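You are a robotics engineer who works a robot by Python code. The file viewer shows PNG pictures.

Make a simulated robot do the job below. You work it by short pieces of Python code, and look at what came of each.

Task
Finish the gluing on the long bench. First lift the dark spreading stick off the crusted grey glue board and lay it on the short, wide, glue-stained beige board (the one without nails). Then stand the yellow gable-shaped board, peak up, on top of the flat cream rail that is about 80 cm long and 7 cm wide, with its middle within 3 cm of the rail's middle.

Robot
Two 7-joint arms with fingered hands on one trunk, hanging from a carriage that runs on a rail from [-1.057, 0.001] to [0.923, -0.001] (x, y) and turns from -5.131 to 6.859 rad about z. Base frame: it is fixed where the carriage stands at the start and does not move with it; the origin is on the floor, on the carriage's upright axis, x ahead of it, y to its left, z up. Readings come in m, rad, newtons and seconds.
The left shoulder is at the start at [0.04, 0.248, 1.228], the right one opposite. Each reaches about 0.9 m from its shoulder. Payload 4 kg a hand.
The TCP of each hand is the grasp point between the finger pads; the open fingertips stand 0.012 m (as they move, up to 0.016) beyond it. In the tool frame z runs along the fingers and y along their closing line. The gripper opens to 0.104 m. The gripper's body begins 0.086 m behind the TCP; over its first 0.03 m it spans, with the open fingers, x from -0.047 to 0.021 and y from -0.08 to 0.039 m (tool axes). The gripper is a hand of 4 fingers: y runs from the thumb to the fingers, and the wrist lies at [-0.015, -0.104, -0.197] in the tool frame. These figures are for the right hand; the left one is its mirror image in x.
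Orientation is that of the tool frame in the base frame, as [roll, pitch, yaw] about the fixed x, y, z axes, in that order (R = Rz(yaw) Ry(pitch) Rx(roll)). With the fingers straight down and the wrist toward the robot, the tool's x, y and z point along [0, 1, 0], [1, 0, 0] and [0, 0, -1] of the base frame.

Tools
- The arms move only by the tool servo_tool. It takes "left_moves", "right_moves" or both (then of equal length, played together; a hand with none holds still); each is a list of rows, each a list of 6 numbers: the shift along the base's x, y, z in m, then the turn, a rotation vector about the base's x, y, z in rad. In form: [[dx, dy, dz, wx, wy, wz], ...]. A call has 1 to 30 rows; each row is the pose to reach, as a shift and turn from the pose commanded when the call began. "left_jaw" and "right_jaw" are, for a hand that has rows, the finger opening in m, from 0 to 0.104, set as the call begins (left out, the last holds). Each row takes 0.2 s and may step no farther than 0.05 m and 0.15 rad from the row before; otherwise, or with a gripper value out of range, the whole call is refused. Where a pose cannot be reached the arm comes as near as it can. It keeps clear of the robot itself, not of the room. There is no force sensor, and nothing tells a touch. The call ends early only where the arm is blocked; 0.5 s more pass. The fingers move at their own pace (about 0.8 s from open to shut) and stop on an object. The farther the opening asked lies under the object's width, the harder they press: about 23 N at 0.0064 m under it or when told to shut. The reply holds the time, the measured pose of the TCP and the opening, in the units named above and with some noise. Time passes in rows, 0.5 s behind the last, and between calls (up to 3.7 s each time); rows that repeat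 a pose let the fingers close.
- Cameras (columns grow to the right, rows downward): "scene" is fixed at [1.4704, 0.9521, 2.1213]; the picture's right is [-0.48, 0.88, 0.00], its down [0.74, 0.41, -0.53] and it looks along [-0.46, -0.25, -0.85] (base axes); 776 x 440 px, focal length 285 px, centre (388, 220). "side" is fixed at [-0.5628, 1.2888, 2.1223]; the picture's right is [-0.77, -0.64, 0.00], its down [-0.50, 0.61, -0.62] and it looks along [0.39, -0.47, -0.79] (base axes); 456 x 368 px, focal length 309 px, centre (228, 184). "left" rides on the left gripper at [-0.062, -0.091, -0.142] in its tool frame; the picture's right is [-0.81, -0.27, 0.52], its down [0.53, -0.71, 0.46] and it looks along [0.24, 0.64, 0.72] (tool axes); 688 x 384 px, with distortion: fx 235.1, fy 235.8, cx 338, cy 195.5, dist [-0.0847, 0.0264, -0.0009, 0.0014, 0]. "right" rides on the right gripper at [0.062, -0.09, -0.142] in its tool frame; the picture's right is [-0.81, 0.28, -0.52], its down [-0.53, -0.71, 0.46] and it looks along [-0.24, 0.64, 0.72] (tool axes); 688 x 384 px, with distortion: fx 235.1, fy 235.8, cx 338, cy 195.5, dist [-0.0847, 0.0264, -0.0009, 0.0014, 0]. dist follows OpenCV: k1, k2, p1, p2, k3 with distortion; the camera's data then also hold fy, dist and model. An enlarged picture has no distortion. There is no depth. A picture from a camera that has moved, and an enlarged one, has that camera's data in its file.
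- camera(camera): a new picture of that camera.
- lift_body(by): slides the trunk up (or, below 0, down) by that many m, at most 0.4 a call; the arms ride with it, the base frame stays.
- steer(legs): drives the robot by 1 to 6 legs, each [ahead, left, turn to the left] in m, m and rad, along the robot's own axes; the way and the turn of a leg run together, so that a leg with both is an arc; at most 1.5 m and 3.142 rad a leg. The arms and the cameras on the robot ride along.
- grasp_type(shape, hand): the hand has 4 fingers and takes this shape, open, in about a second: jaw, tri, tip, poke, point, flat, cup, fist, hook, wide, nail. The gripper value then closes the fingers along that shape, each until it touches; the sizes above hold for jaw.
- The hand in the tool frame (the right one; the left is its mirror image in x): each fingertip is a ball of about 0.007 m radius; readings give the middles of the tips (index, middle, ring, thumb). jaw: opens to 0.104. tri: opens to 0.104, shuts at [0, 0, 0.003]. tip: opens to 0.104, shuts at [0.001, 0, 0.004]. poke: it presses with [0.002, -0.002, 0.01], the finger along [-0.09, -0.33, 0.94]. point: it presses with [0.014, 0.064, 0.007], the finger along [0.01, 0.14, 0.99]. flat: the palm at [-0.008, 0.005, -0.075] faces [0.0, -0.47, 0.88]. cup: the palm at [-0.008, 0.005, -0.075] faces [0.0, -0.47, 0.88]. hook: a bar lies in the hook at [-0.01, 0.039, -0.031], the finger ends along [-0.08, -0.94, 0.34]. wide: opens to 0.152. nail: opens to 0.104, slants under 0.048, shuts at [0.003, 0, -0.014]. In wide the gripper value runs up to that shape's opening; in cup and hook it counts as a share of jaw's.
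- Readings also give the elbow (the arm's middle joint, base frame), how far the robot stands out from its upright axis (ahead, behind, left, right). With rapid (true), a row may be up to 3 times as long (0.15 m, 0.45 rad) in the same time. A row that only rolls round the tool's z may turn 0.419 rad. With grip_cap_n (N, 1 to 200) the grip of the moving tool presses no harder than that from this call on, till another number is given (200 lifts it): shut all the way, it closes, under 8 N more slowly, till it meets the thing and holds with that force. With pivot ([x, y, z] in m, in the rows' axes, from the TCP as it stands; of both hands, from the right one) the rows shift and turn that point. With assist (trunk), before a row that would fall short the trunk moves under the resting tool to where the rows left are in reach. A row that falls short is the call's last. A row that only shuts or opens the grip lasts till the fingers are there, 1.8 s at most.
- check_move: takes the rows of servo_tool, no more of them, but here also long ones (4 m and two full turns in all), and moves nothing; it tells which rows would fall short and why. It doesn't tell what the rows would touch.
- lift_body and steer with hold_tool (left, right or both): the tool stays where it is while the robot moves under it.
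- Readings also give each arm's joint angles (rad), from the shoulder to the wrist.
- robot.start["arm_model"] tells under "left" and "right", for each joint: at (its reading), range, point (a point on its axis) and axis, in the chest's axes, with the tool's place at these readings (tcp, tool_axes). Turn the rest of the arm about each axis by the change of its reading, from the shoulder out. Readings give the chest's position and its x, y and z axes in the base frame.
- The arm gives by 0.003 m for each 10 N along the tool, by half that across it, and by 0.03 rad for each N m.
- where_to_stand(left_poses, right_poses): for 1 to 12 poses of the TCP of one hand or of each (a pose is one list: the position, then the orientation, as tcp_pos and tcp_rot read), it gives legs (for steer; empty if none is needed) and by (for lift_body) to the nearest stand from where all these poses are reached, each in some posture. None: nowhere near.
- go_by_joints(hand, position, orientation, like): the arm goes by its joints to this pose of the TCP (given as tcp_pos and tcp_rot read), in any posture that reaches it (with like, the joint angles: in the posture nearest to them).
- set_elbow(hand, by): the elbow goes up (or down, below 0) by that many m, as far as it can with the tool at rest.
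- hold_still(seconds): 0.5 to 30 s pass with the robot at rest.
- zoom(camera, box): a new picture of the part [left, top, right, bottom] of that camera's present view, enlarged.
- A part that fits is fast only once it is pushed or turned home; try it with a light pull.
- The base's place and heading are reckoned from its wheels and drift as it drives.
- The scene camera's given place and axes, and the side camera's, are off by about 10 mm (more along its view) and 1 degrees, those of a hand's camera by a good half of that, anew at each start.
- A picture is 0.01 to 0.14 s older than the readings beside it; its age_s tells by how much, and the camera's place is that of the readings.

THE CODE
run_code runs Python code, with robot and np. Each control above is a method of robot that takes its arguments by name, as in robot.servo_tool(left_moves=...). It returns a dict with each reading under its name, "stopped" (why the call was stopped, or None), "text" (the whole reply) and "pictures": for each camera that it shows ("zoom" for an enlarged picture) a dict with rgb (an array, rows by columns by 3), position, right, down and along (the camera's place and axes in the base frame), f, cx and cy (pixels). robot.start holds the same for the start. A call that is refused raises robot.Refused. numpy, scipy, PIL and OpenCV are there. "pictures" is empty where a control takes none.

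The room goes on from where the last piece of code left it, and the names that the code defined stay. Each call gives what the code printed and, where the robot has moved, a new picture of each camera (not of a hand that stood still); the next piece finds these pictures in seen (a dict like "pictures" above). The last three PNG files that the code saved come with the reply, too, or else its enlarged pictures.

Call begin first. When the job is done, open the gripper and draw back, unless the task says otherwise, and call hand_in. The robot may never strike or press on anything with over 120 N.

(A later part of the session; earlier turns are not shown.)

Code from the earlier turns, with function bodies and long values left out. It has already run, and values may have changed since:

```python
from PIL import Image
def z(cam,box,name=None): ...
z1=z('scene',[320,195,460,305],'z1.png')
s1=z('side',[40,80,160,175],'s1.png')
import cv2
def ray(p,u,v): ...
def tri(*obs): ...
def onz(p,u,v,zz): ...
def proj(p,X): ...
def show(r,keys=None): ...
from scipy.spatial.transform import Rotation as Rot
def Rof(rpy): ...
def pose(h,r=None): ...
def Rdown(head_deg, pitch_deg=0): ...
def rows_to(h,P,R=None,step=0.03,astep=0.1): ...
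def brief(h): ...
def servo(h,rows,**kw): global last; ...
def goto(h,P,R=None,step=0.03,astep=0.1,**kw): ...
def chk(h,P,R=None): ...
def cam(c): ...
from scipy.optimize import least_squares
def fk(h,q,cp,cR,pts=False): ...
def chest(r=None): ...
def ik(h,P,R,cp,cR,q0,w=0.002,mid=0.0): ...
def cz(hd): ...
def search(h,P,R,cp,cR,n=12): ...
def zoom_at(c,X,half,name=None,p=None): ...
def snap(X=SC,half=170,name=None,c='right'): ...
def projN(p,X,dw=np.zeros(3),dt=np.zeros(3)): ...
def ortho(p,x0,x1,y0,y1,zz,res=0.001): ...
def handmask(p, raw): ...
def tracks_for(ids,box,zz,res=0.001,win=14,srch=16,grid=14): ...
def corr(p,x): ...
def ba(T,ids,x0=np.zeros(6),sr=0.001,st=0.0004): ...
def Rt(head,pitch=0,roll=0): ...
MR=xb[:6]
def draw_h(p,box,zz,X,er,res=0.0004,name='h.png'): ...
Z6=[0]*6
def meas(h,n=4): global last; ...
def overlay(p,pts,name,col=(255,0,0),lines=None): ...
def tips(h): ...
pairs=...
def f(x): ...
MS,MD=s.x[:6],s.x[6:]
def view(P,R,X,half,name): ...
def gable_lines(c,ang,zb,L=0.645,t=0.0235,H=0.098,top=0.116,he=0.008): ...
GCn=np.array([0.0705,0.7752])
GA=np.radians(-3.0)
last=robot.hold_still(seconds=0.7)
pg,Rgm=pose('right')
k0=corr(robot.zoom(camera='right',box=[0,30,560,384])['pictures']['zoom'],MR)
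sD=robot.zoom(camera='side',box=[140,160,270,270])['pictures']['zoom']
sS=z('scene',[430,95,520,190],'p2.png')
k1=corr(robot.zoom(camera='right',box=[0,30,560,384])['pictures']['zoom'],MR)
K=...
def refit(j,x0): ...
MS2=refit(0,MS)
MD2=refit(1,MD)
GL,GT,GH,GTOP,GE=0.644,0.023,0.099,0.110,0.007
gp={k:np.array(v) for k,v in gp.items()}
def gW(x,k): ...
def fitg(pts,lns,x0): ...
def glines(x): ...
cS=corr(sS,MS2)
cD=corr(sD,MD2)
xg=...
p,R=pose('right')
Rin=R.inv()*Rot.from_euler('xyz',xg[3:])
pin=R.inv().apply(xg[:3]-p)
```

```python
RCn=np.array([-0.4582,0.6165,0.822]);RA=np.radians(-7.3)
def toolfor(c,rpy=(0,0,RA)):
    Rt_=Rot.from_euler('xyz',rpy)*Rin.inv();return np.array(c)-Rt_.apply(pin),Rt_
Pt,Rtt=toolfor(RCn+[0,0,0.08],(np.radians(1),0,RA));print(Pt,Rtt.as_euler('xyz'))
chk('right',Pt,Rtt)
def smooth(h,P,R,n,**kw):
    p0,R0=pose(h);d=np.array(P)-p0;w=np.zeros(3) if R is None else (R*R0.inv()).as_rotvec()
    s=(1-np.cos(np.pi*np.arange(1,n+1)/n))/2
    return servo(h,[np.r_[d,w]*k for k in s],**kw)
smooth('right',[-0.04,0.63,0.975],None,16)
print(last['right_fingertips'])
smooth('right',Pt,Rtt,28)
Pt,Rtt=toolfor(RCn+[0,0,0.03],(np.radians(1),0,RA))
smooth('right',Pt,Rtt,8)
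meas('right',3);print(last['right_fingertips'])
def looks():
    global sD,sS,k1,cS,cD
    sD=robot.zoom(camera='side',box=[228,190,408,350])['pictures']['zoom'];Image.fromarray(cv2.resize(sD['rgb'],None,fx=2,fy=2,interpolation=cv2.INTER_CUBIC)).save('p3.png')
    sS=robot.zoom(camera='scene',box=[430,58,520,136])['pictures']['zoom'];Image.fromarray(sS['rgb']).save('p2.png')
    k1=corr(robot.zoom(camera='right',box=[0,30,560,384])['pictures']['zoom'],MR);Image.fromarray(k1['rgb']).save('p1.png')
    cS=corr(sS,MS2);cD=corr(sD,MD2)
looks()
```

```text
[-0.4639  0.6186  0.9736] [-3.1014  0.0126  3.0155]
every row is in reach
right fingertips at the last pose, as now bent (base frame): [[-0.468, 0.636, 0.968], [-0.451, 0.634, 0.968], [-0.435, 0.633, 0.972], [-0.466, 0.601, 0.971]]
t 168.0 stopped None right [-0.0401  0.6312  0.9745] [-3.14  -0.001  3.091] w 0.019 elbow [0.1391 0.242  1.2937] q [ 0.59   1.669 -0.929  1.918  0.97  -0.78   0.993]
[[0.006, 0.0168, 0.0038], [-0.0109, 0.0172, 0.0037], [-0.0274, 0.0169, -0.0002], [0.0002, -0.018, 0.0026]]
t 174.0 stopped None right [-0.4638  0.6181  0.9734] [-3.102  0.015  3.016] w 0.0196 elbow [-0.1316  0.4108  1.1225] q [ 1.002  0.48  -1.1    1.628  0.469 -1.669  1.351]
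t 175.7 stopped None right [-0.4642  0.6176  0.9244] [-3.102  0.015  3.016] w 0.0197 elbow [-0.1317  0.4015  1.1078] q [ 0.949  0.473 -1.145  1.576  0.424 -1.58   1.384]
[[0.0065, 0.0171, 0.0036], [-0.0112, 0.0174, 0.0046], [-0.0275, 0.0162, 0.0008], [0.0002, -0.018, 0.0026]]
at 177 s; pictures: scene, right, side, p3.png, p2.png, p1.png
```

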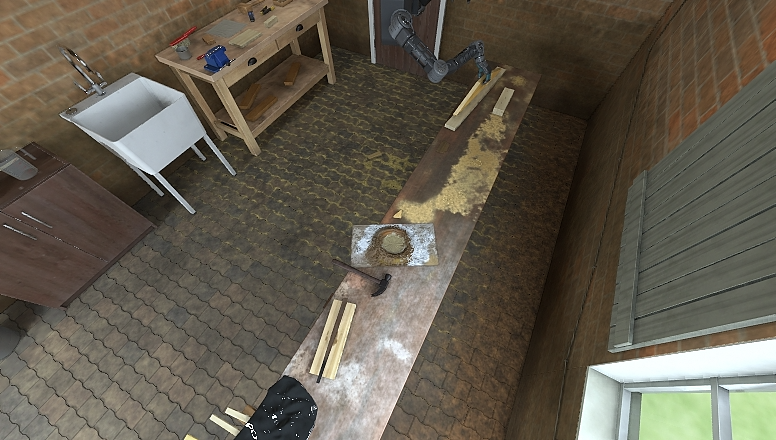

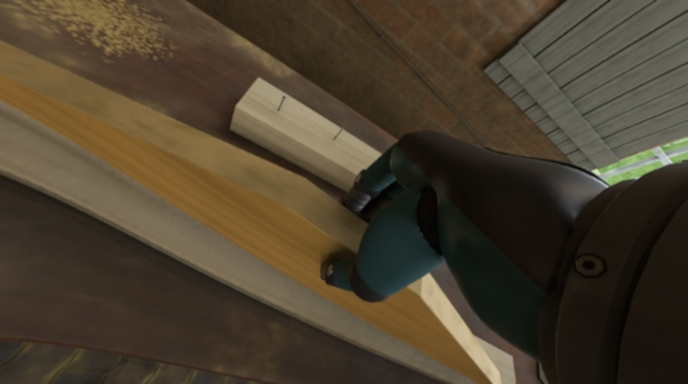

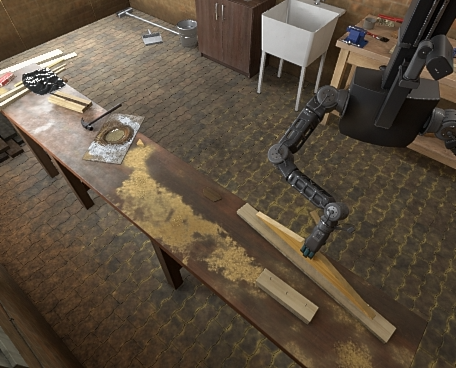

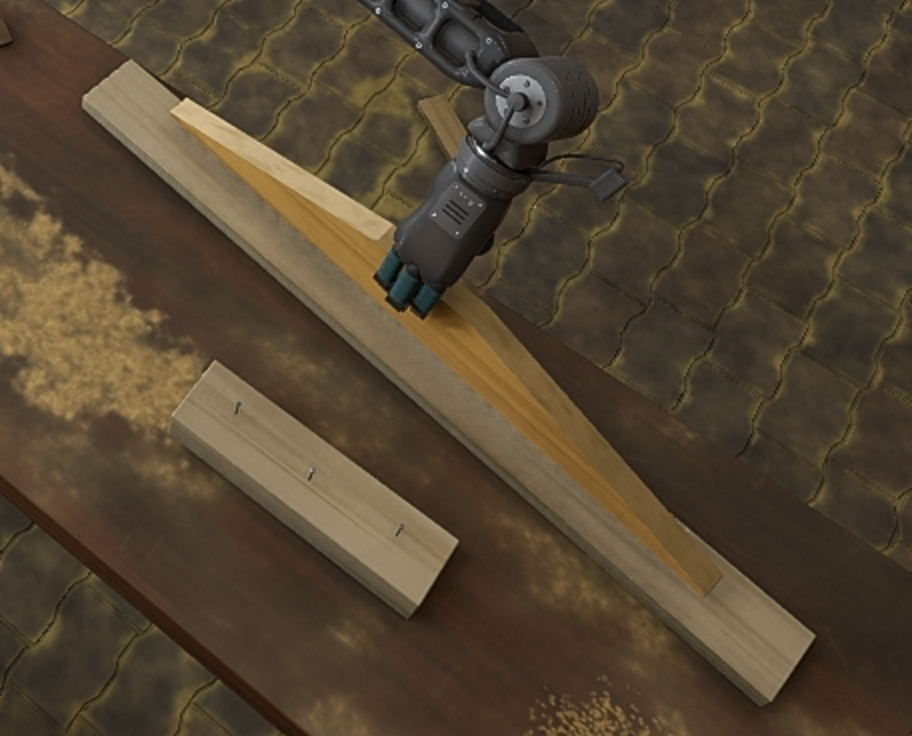

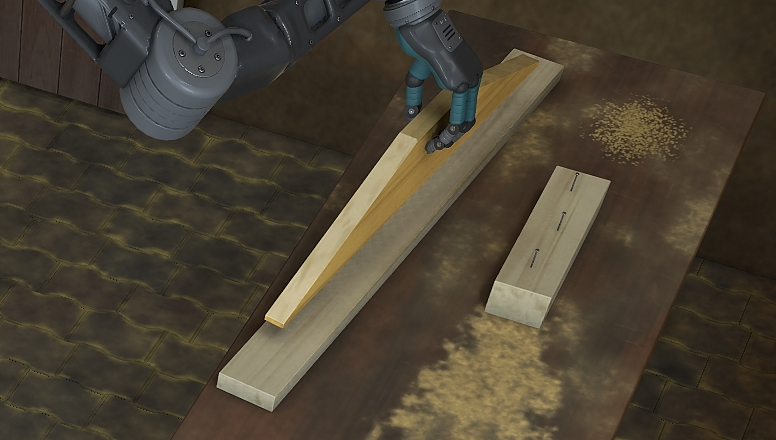

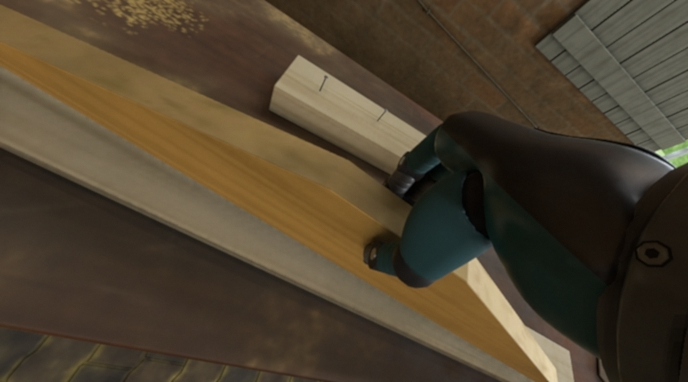

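```python
print('rail corners',[tri((cS,*a),(cD,*b))[0] for a,b in[((219,373),(65,30)),((276,397),(41,49)),((514,48),(408,318)),((564,66),(385,350))]])
xg=fitg([(cS,(266,317),'Rn'),(cS,(284,323),'Rf'),(cS,(400,132),'PRn'),(cS,(417,139),'PRf'),(cS,(522,54),'Ln'),(cS,(539,61),'Lf'),(cD,(93.5,49),'Rn'),(cD,(85,56),'Rf'),(cD,(361.5,287),'Ln'),(cD,(354,297),'Lf'),(cD,(197,112),'PRn'),(cD,(188,120),'PRf'),(k1,(467,279),'PRn')],
 [(k1,(0,66),'Lnb','Rnb'),(k1,(300,236),'Lnb','Rnb'),(k1,(480,341),'Lnb','Rnb'),(k1,(0,3),'Lf','PLf'),(k1,(250,116),'Lf','PLf')],np.r_[RCn+[0,0,0.03],0,0,RA])
p,R=pose('right');Rin=R.inv()*Rot.from_euler('xyz',xg[3:]);pin=R.inv().apply(xg[:3]-p);print(pin)
rl=[np.array(K[i]) for i in(6,7,9,8)];RL=[(rl[i],rl[(i+1)%4]) for i in range(4)]
overlay(k1,[],'p1.png',lines=glines(xg)+RL);overlay(cS,[],'p2.png',lines=glines(xg)+RL)
```

```text
rail corners [array([-0.0577,  0.5297,  0.8212]), array([-0.0486,  0.6041,  0.8228]), array([-0.8686,  0.6332,  0.8219]), array([-0.8578,  0.7065,  0.8221])]
gable [-0.4614  0.6156  0.8497] rpy deg [-1.7113  1.5442 -9.7664] [ 1.6 -1.3  0.3  0.9  1.  -0.1  1.   0.4  1.1 -0.1 -0.3 -0.6 -0.6  1.2  0.1  0.3 -0.3  1.5 -0.8  1.  -0.8  1.  -0.1  0.5  1.7  1.9  0.6 -2.4 -2.5
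 -1.1 -0.9]
[-0.0019  0.0013  0.0751]
at 177 s; pictures: p1.png, p2.png
```

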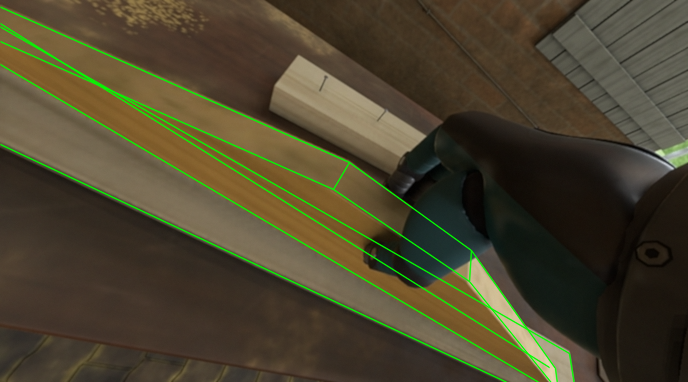

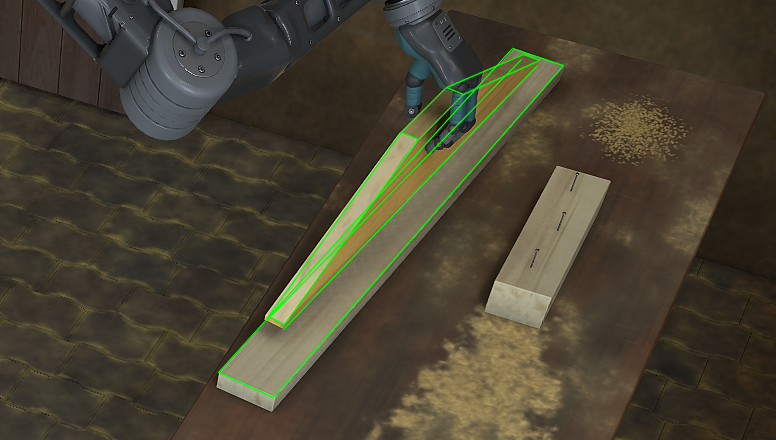

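```python
Pt,Rtt=toolfor(RCn+[0,0.0005,0.012],(0,0,RA-np.radians(0.4)));print(Pt,Rtt.as_euler('xyz'))
smooth('right',Pt,Rtt,12)
ims=[]
for i in range(4):
    last=robot.hold_still(seconds=0.5);ims.append(robot.zoom(camera='right',box=[0,30,560,384])['pictures']['zoom']['rgb'][:140,:340])
Image.fromarray(np.vstack([np.hstack(ims[:2]),np.hstack(ims[2:])])).save('p0.png')
meas('right',2)
looks()
```

```text
[-0.4634  0.617   0.9089] [-3.1307  0.0432  3.0508]
t 179.8 stopped None right [-0.4623  0.6169  0.9076] [-3.128  0.036  3.047] w 0.0194 elbow [-0.1294  0.3982  1.1003] q [ 0.932  0.475 -1.171  1.569  0.384 -1.546  1.372]
at 183 s; pictures: scene, right, side, p3.png, p2.png, p1.png
```

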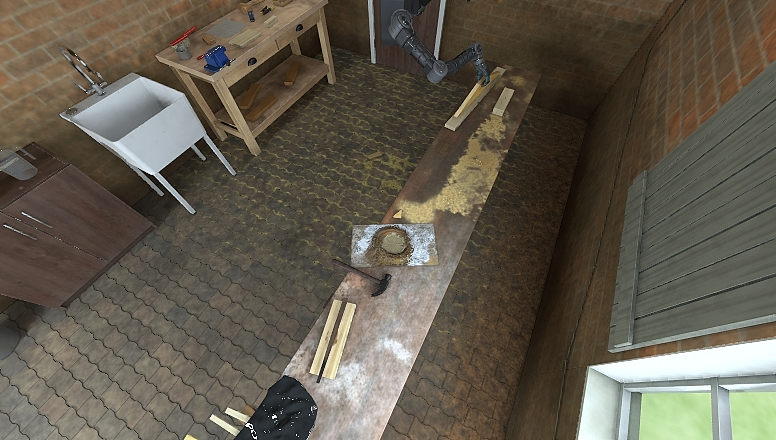

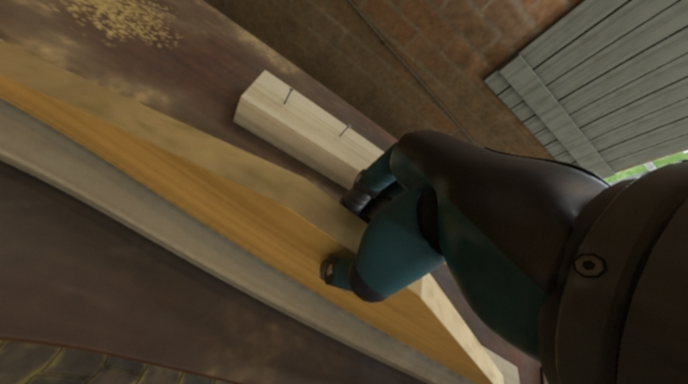

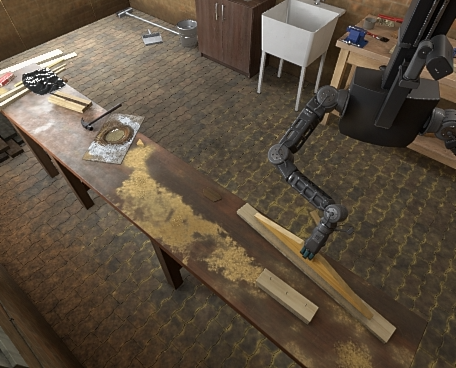

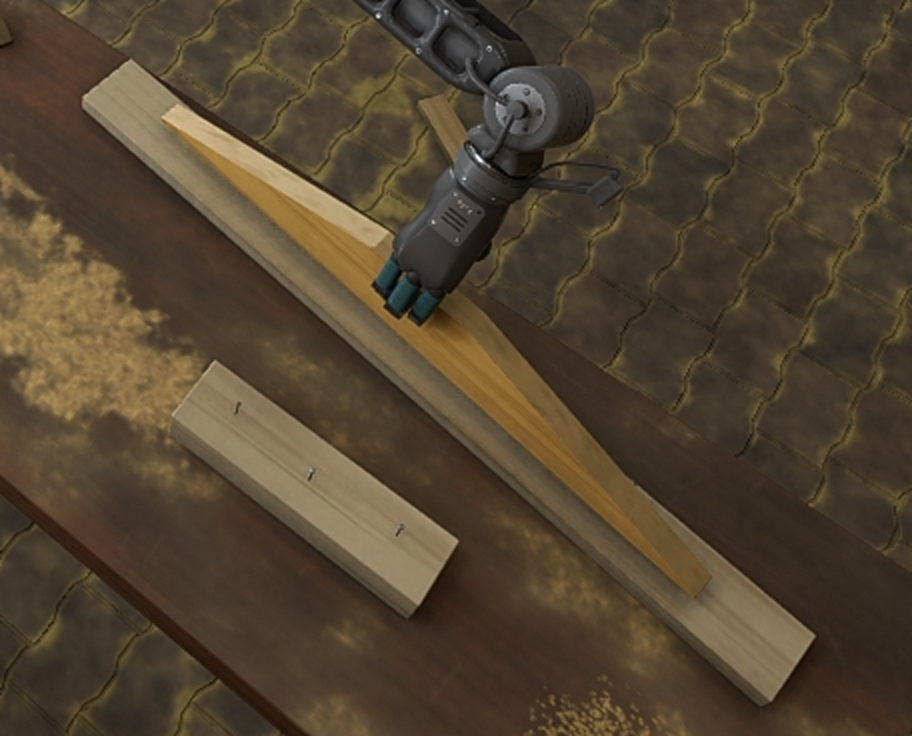

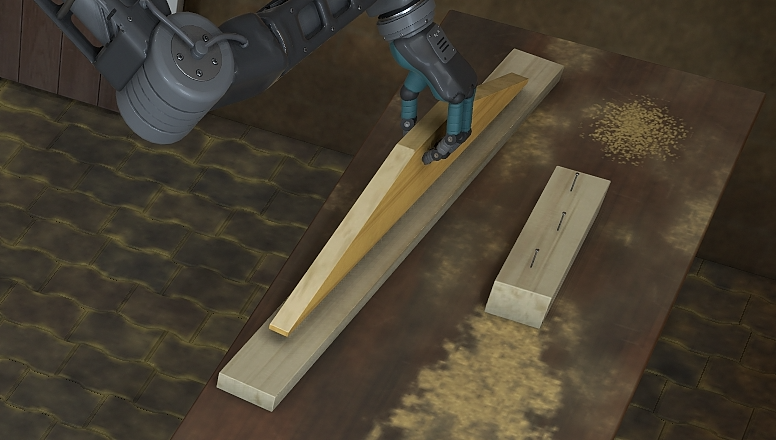

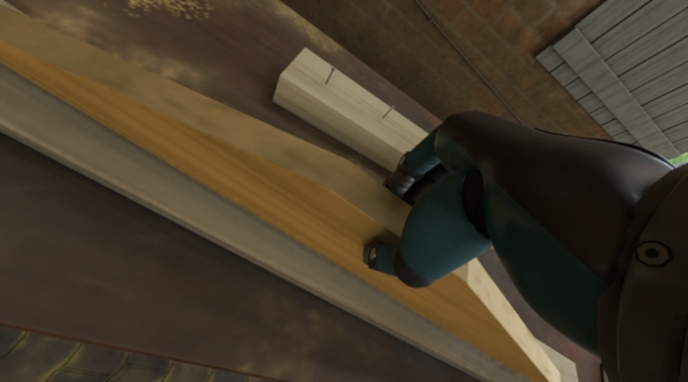

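```python
xg=fitg([(cS,(270,326),'Rn'),(cS,(288,332),'Rf'),(cS,(398,143),'PRn'),(cS,(415,150),'PRf'),(cS,(512,72),'Ln'),(cS,(528,79),'Lf'),(cD,(88.5,52),'Rn'),(cD,(80.5,59.5),'Rf'),(cD,(355.5,288),'Ln'),(cD,(348,298),'Lf'),(cD,(195.5,116),'PRn'),(cD,(187,124),'PRf'),(k1,(467,280),'PRn')],
 [(k1,(0,64),'Lnb','Rnb'),(k1,(300,236),'Lnb','Rnb'),(k1,(480,342),'Lnb','Rnb')],np.r_[RCn+[0,0,0.012],0,0,RA])
d=RCn-xg[:3];print(d)
dz=d[2]-0.0015
if abs(d[:2]).max()<0.006 and abs(np.degrees(xg[3]))<2.5 and abs(np.degrees(xg[4]))<1.2 and abs(np.degrees(xg[5]-RA))<1.5:
    servo('right',[[d[0]*min(1,(i+1)/3),d[1]*min(1,(i+1)/3),dz*(i+1)/10,0,0,0] for i in range(10)])
    meas('right',2);print(last['right_fingertips'])
looks()
```

```text
gable [-0.4582  0.6169  0.8333] rpy deg [ 0.1413 -0.2044 -8.4904] [ 1.5 -1.1  0.5  0.4 -0.4  0.6 -0.2  0.4 -0.   0.8 -0.3 -0.5  0.3  1.3  0.6 -0.1  0.3  1.3  0.3  0.7 -0.8  0.7 -0.3  0.2  1.6  0.7  1.1 -1.7 -2.2]
[ 0.     -0.0004 -0.0113]
t 185.3 stopped None right [-0.4631  0.6175  0.8962] [-3.128  0.036  3.047] w 0.0194 elbow [-0.1339  0.3942  1.0975] q [ 0.918  0.466 -1.178  1.548  0.368 -1.524  1.379]
[[0.0065, 0.0171, 0.0036], [-0.0105, 0.0163, 0.0039], [-0.0265, 0.0149, 0.0001], [0.0002, -0.018, 0.0026]]
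at 186 s; pictures: scene, right, side, p3.png, p2.png, p1.png
```

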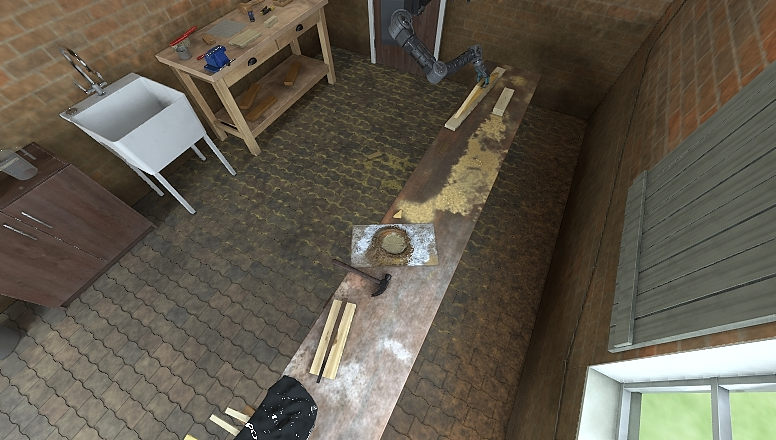

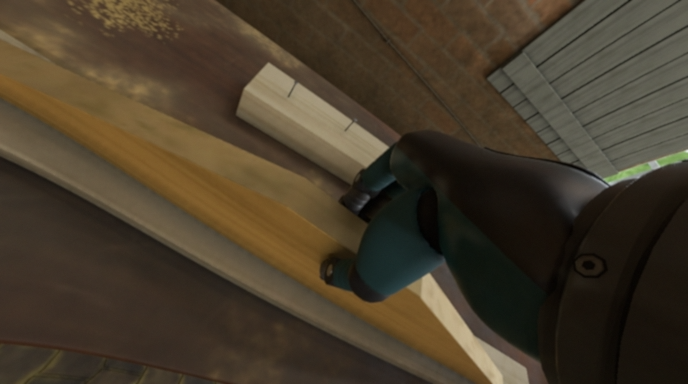

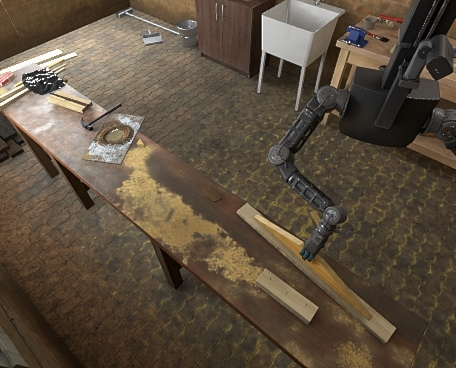

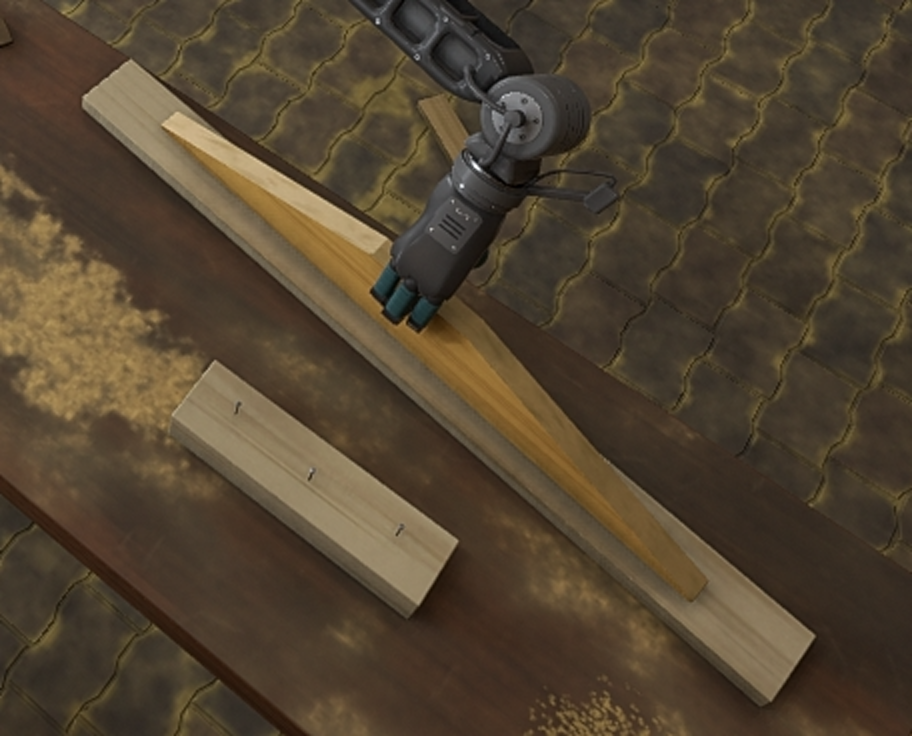

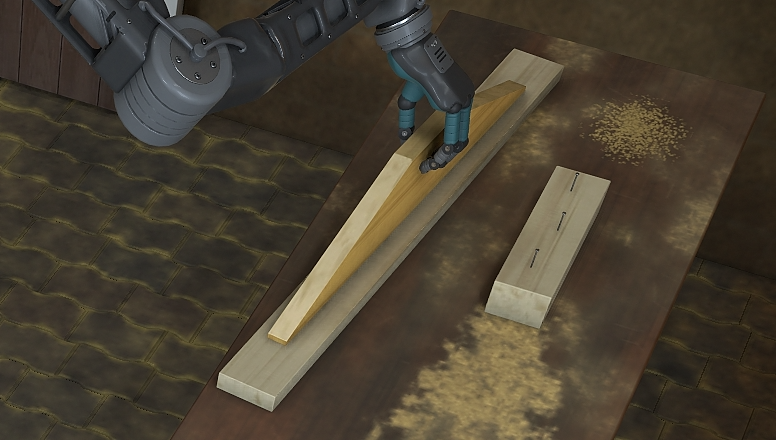

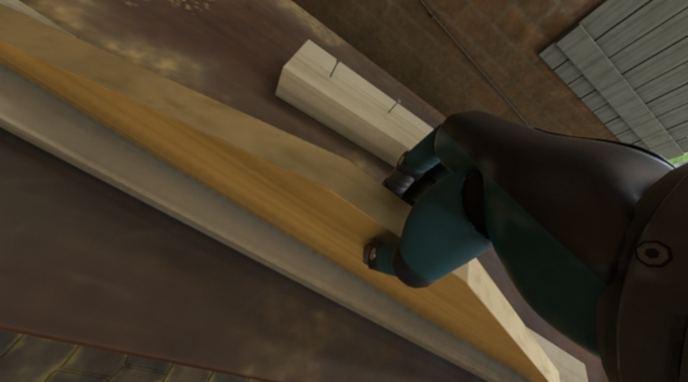

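```python
b4=robot.zoom(camera='scene',box=[440,85,490,130])['pictures']['zoom']['rgb']
servo('right',[[0,0,-0.001,0,0,0],[0,0,-0.002,0,0,0],[0,0,-0.002,0,0,0]])
af=robot.zoom(camera='scene',box=[440,85,490,130])['pictures']['zoom']['rgb']
servo('right',[Z6]*3,grip_cap_n=8)
servo('right',[Z6]*3,grip_cap_n=2)
servo('right',[Z6]*3,right_jaw=0.032)
servo('right',[Z6]*3,right_jaw=0.075,grip_cap_n=200)
rel=robot.zoom(camera='scene',box=[440,85,490,130])['pictures']['zoom']['rgb']
looks()
Image.fromarray(np.hstack([a[:,140:640] for a in(b4,af,rel)])).save('p2b.png')
```

```text
t 186.9 stopped None right [-0.4632  0.6173  0.896 ] [-3.128  0.037  3.048] w 0.0192 elbow [-0.1339  0.3942  1.0975] q [ 0.916  0.466 -1.178  1.55   0.367 -1.524  1.381]
t 188.0 stopped None right [-0.4633  0.6178  0.8959] [-3.128  0.036  3.048] w 0.0211 elbow [-0.1339  0.3942  1.0975] q [ 0.916  0.464 -1.178  1.546  0.367 -1.524  1.379]
t 188.9 stopped None right [-0.4635  0.6177  0.8958] [-3.128  0.036  3.048] w 0.0214 elbow [-0.1339  0.3942  1.0975] q [ 0.916  0.464 -1.178  1.546  0.367 -1.524  1.379]
t 191.0 stopped None right [-0.4634  0.6168  0.8925] [-3.128  0.036  3.048] w 0.0306 elbow [-0.1366  0.3934  1.097 ] q [ 0.915  0.463 -1.18   1.543  0.363 -1.52   1.381]
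t 192.1 stopped None right [-0.4631  0.6169  0.8925] [-3.128  0.036  3.048] w 0.0761 elbow [-0.1366  0.3934  1.097 ] q [ 0.915  0.463 -1.18   1.543  0.363 -1.52   1.381]
at 192 s; pictures: scene, right, side, p2.png, p1.png, p2b.png
```

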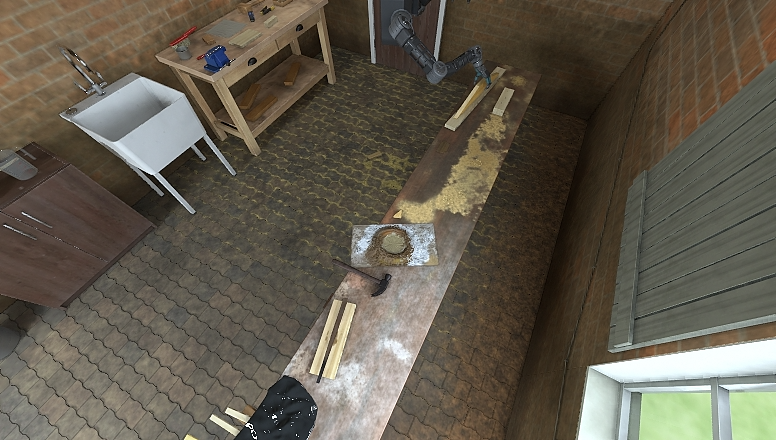

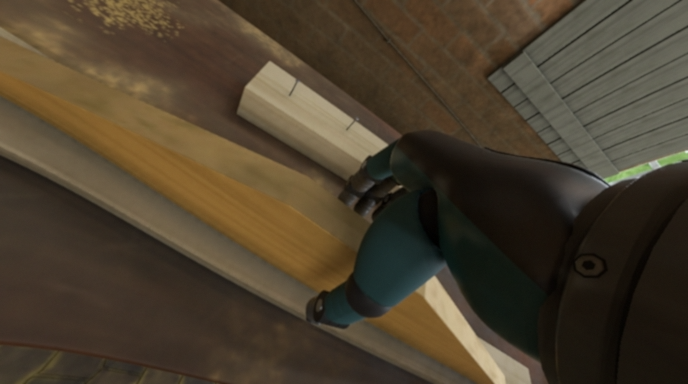

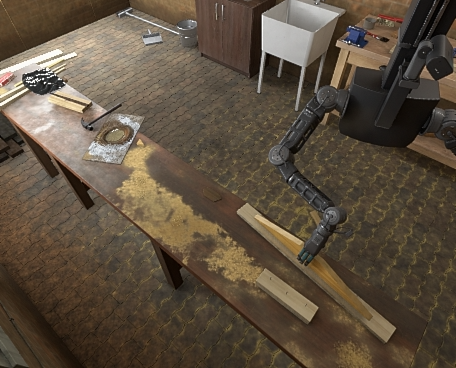

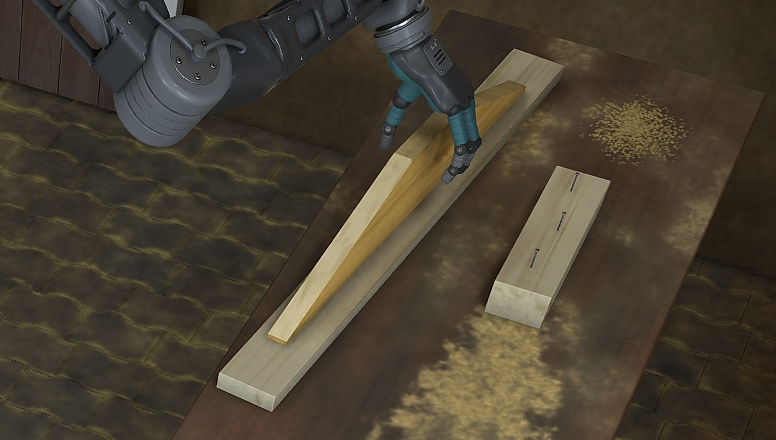

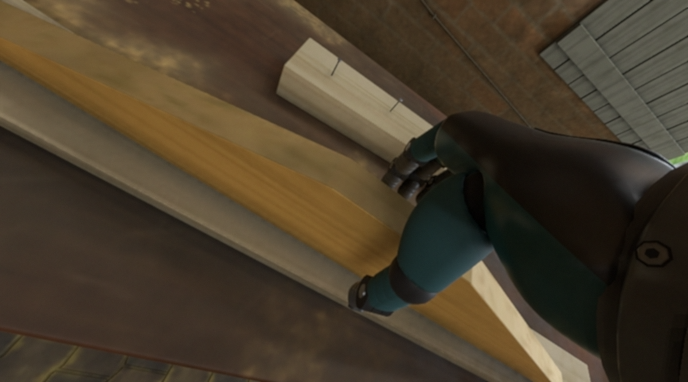

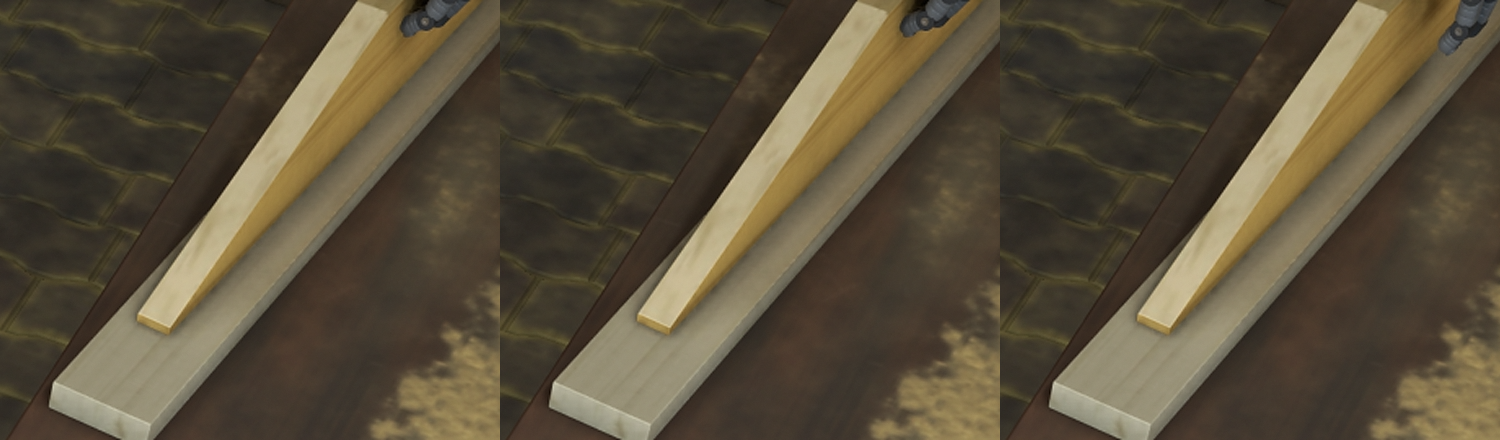

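```python
servo('right',[[0,0,0.012*(i+1),0,0,0] for i in range(10)])
goto('right',[-0.33,0.50,1.12],Rdown(112),step=0.02,right_jaw=0.104)
last=robot.hold_still(seconds=3)
looks()
f1=robot.zoom(camera='scene',box=[270,195,470,400])['pictures']['zoom'];Image.fromarray(f1['rgb']).save('p4.png')
```

```text
t 194.5 stopped None right [-0.4638  0.6162  1.0124] [-3.126  0.038  3.048] w 0.0761 elbow [-0.1379  0.4151  1.1398] q [ 1.059  0.483 -1.093  1.67   0.492 -1.731  1.311]
t 197.2 stopped None right [-0.3297  0.5001  1.1215] [ 3.139  0.007 -2.757] w 0.0967 elbow [0.0489 0.3525 1.1979] q [ 0.96   1.105 -0.766  2.374  0.981 -1.604  0.997]
at 203 s; pictures: scene, right, side, p2.png, p1.png, p4.png
```

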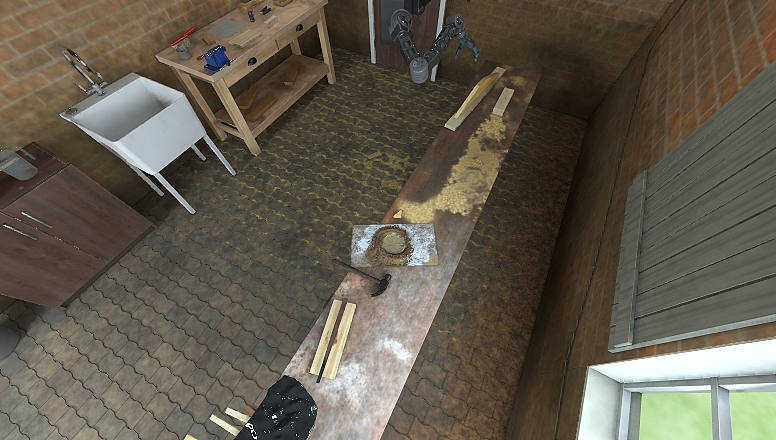

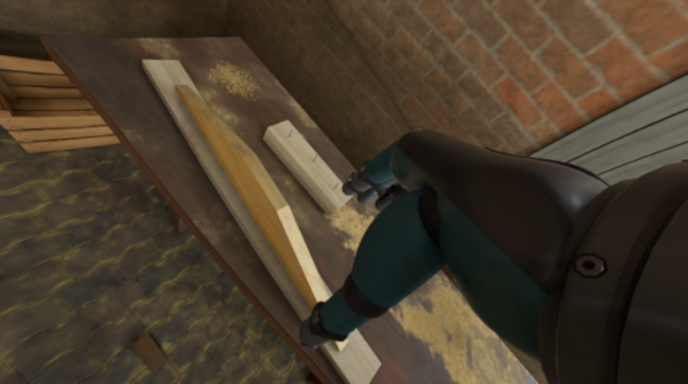

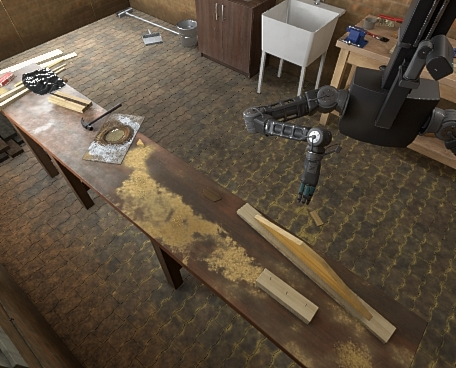

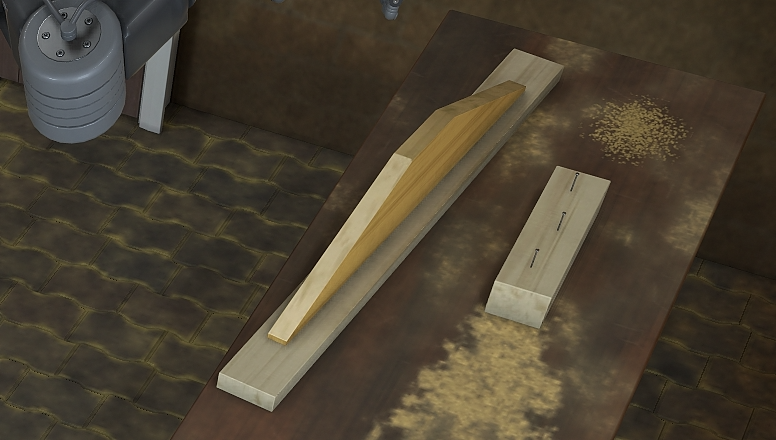

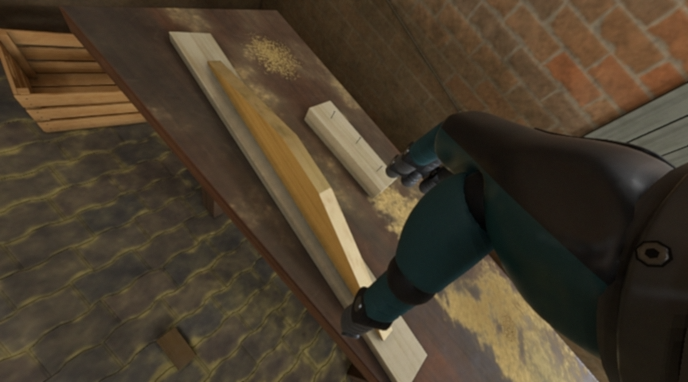

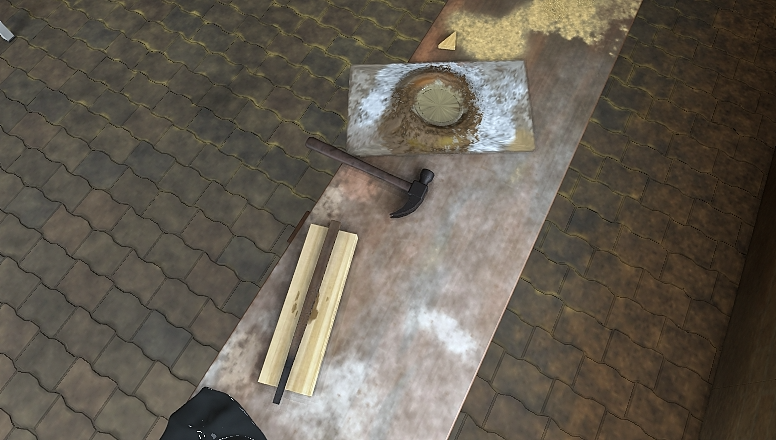

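```python
xg=fitg([(cS,(268,334),'Rn'),(cS,(287,340),'Rf'),(cS,(394,153),'PRn'),(cS,(412,159),'PRf'),(cS,(509,80),'Ln'),(cS,(526,86),'Lf'),(k1,(319,193),'PRn'),(k1,(331,188),'PRf'),(k1,(209,61),'Ln'),(k1,(222,60),'Lf'),(k1,(385,339),'Rn')],[],np.r_[RCn,0,0,RA])
print('offset from rail middle',xg[:3]-RCn)
n1=robot.zoom(camera='scene',box=[320,195,460,305])['pictures']['zoom']['rgb']
n2=robot.zoom(camera='side',box=[40,80,160,175])['pictures']['zoom']['rgb']
Image.fromarray(np.vstack([z1['rgb'],n1])).save('f1.png');Image.fromarray(np.hstack([s1['rgb'],n2])).save('f2.png')
```

```text
gable [-0.4585  0.617   0.8217] rpy deg [ 1.0497 -0.0238 -8.5955] [ 1.1 -0.5 -0.9  0.8 -0.1 -0.6 -0.9 -0.2  0.9  0.5 -0.3  0.   1.   0.1  0.3 -0.4 -0.1 -0.2 -0.8  0.5 -0.6 -0.2]
offset from rail middle [-0.0003  0.0005 -0.0003]
at 205 s; pictures: f1.png, f2.png
```

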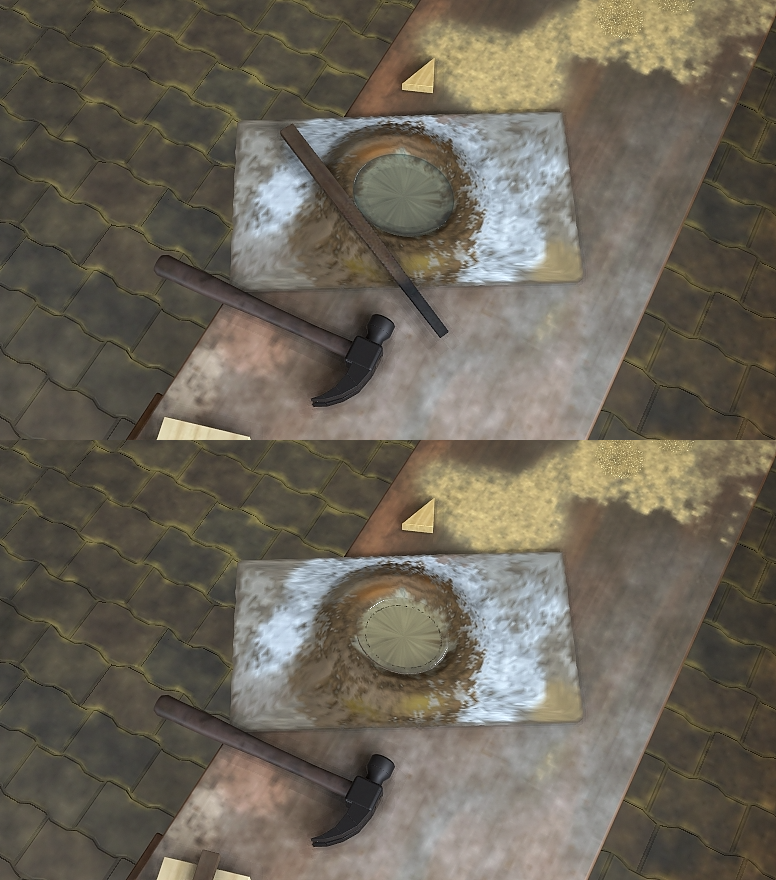

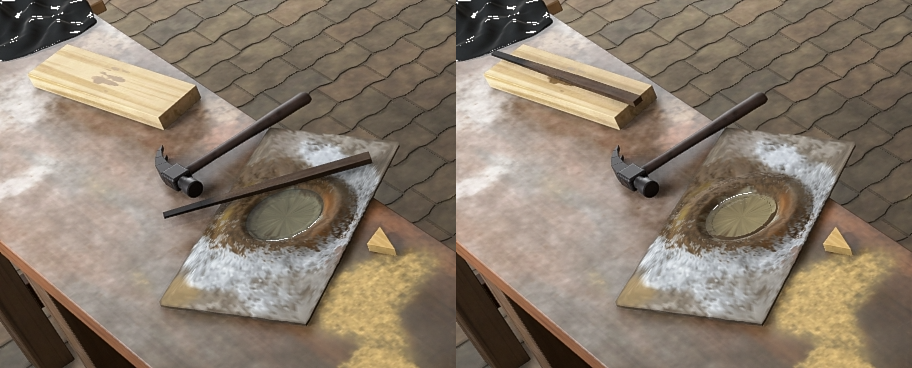

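Request:
hand_in()

```text
Handed in.
```

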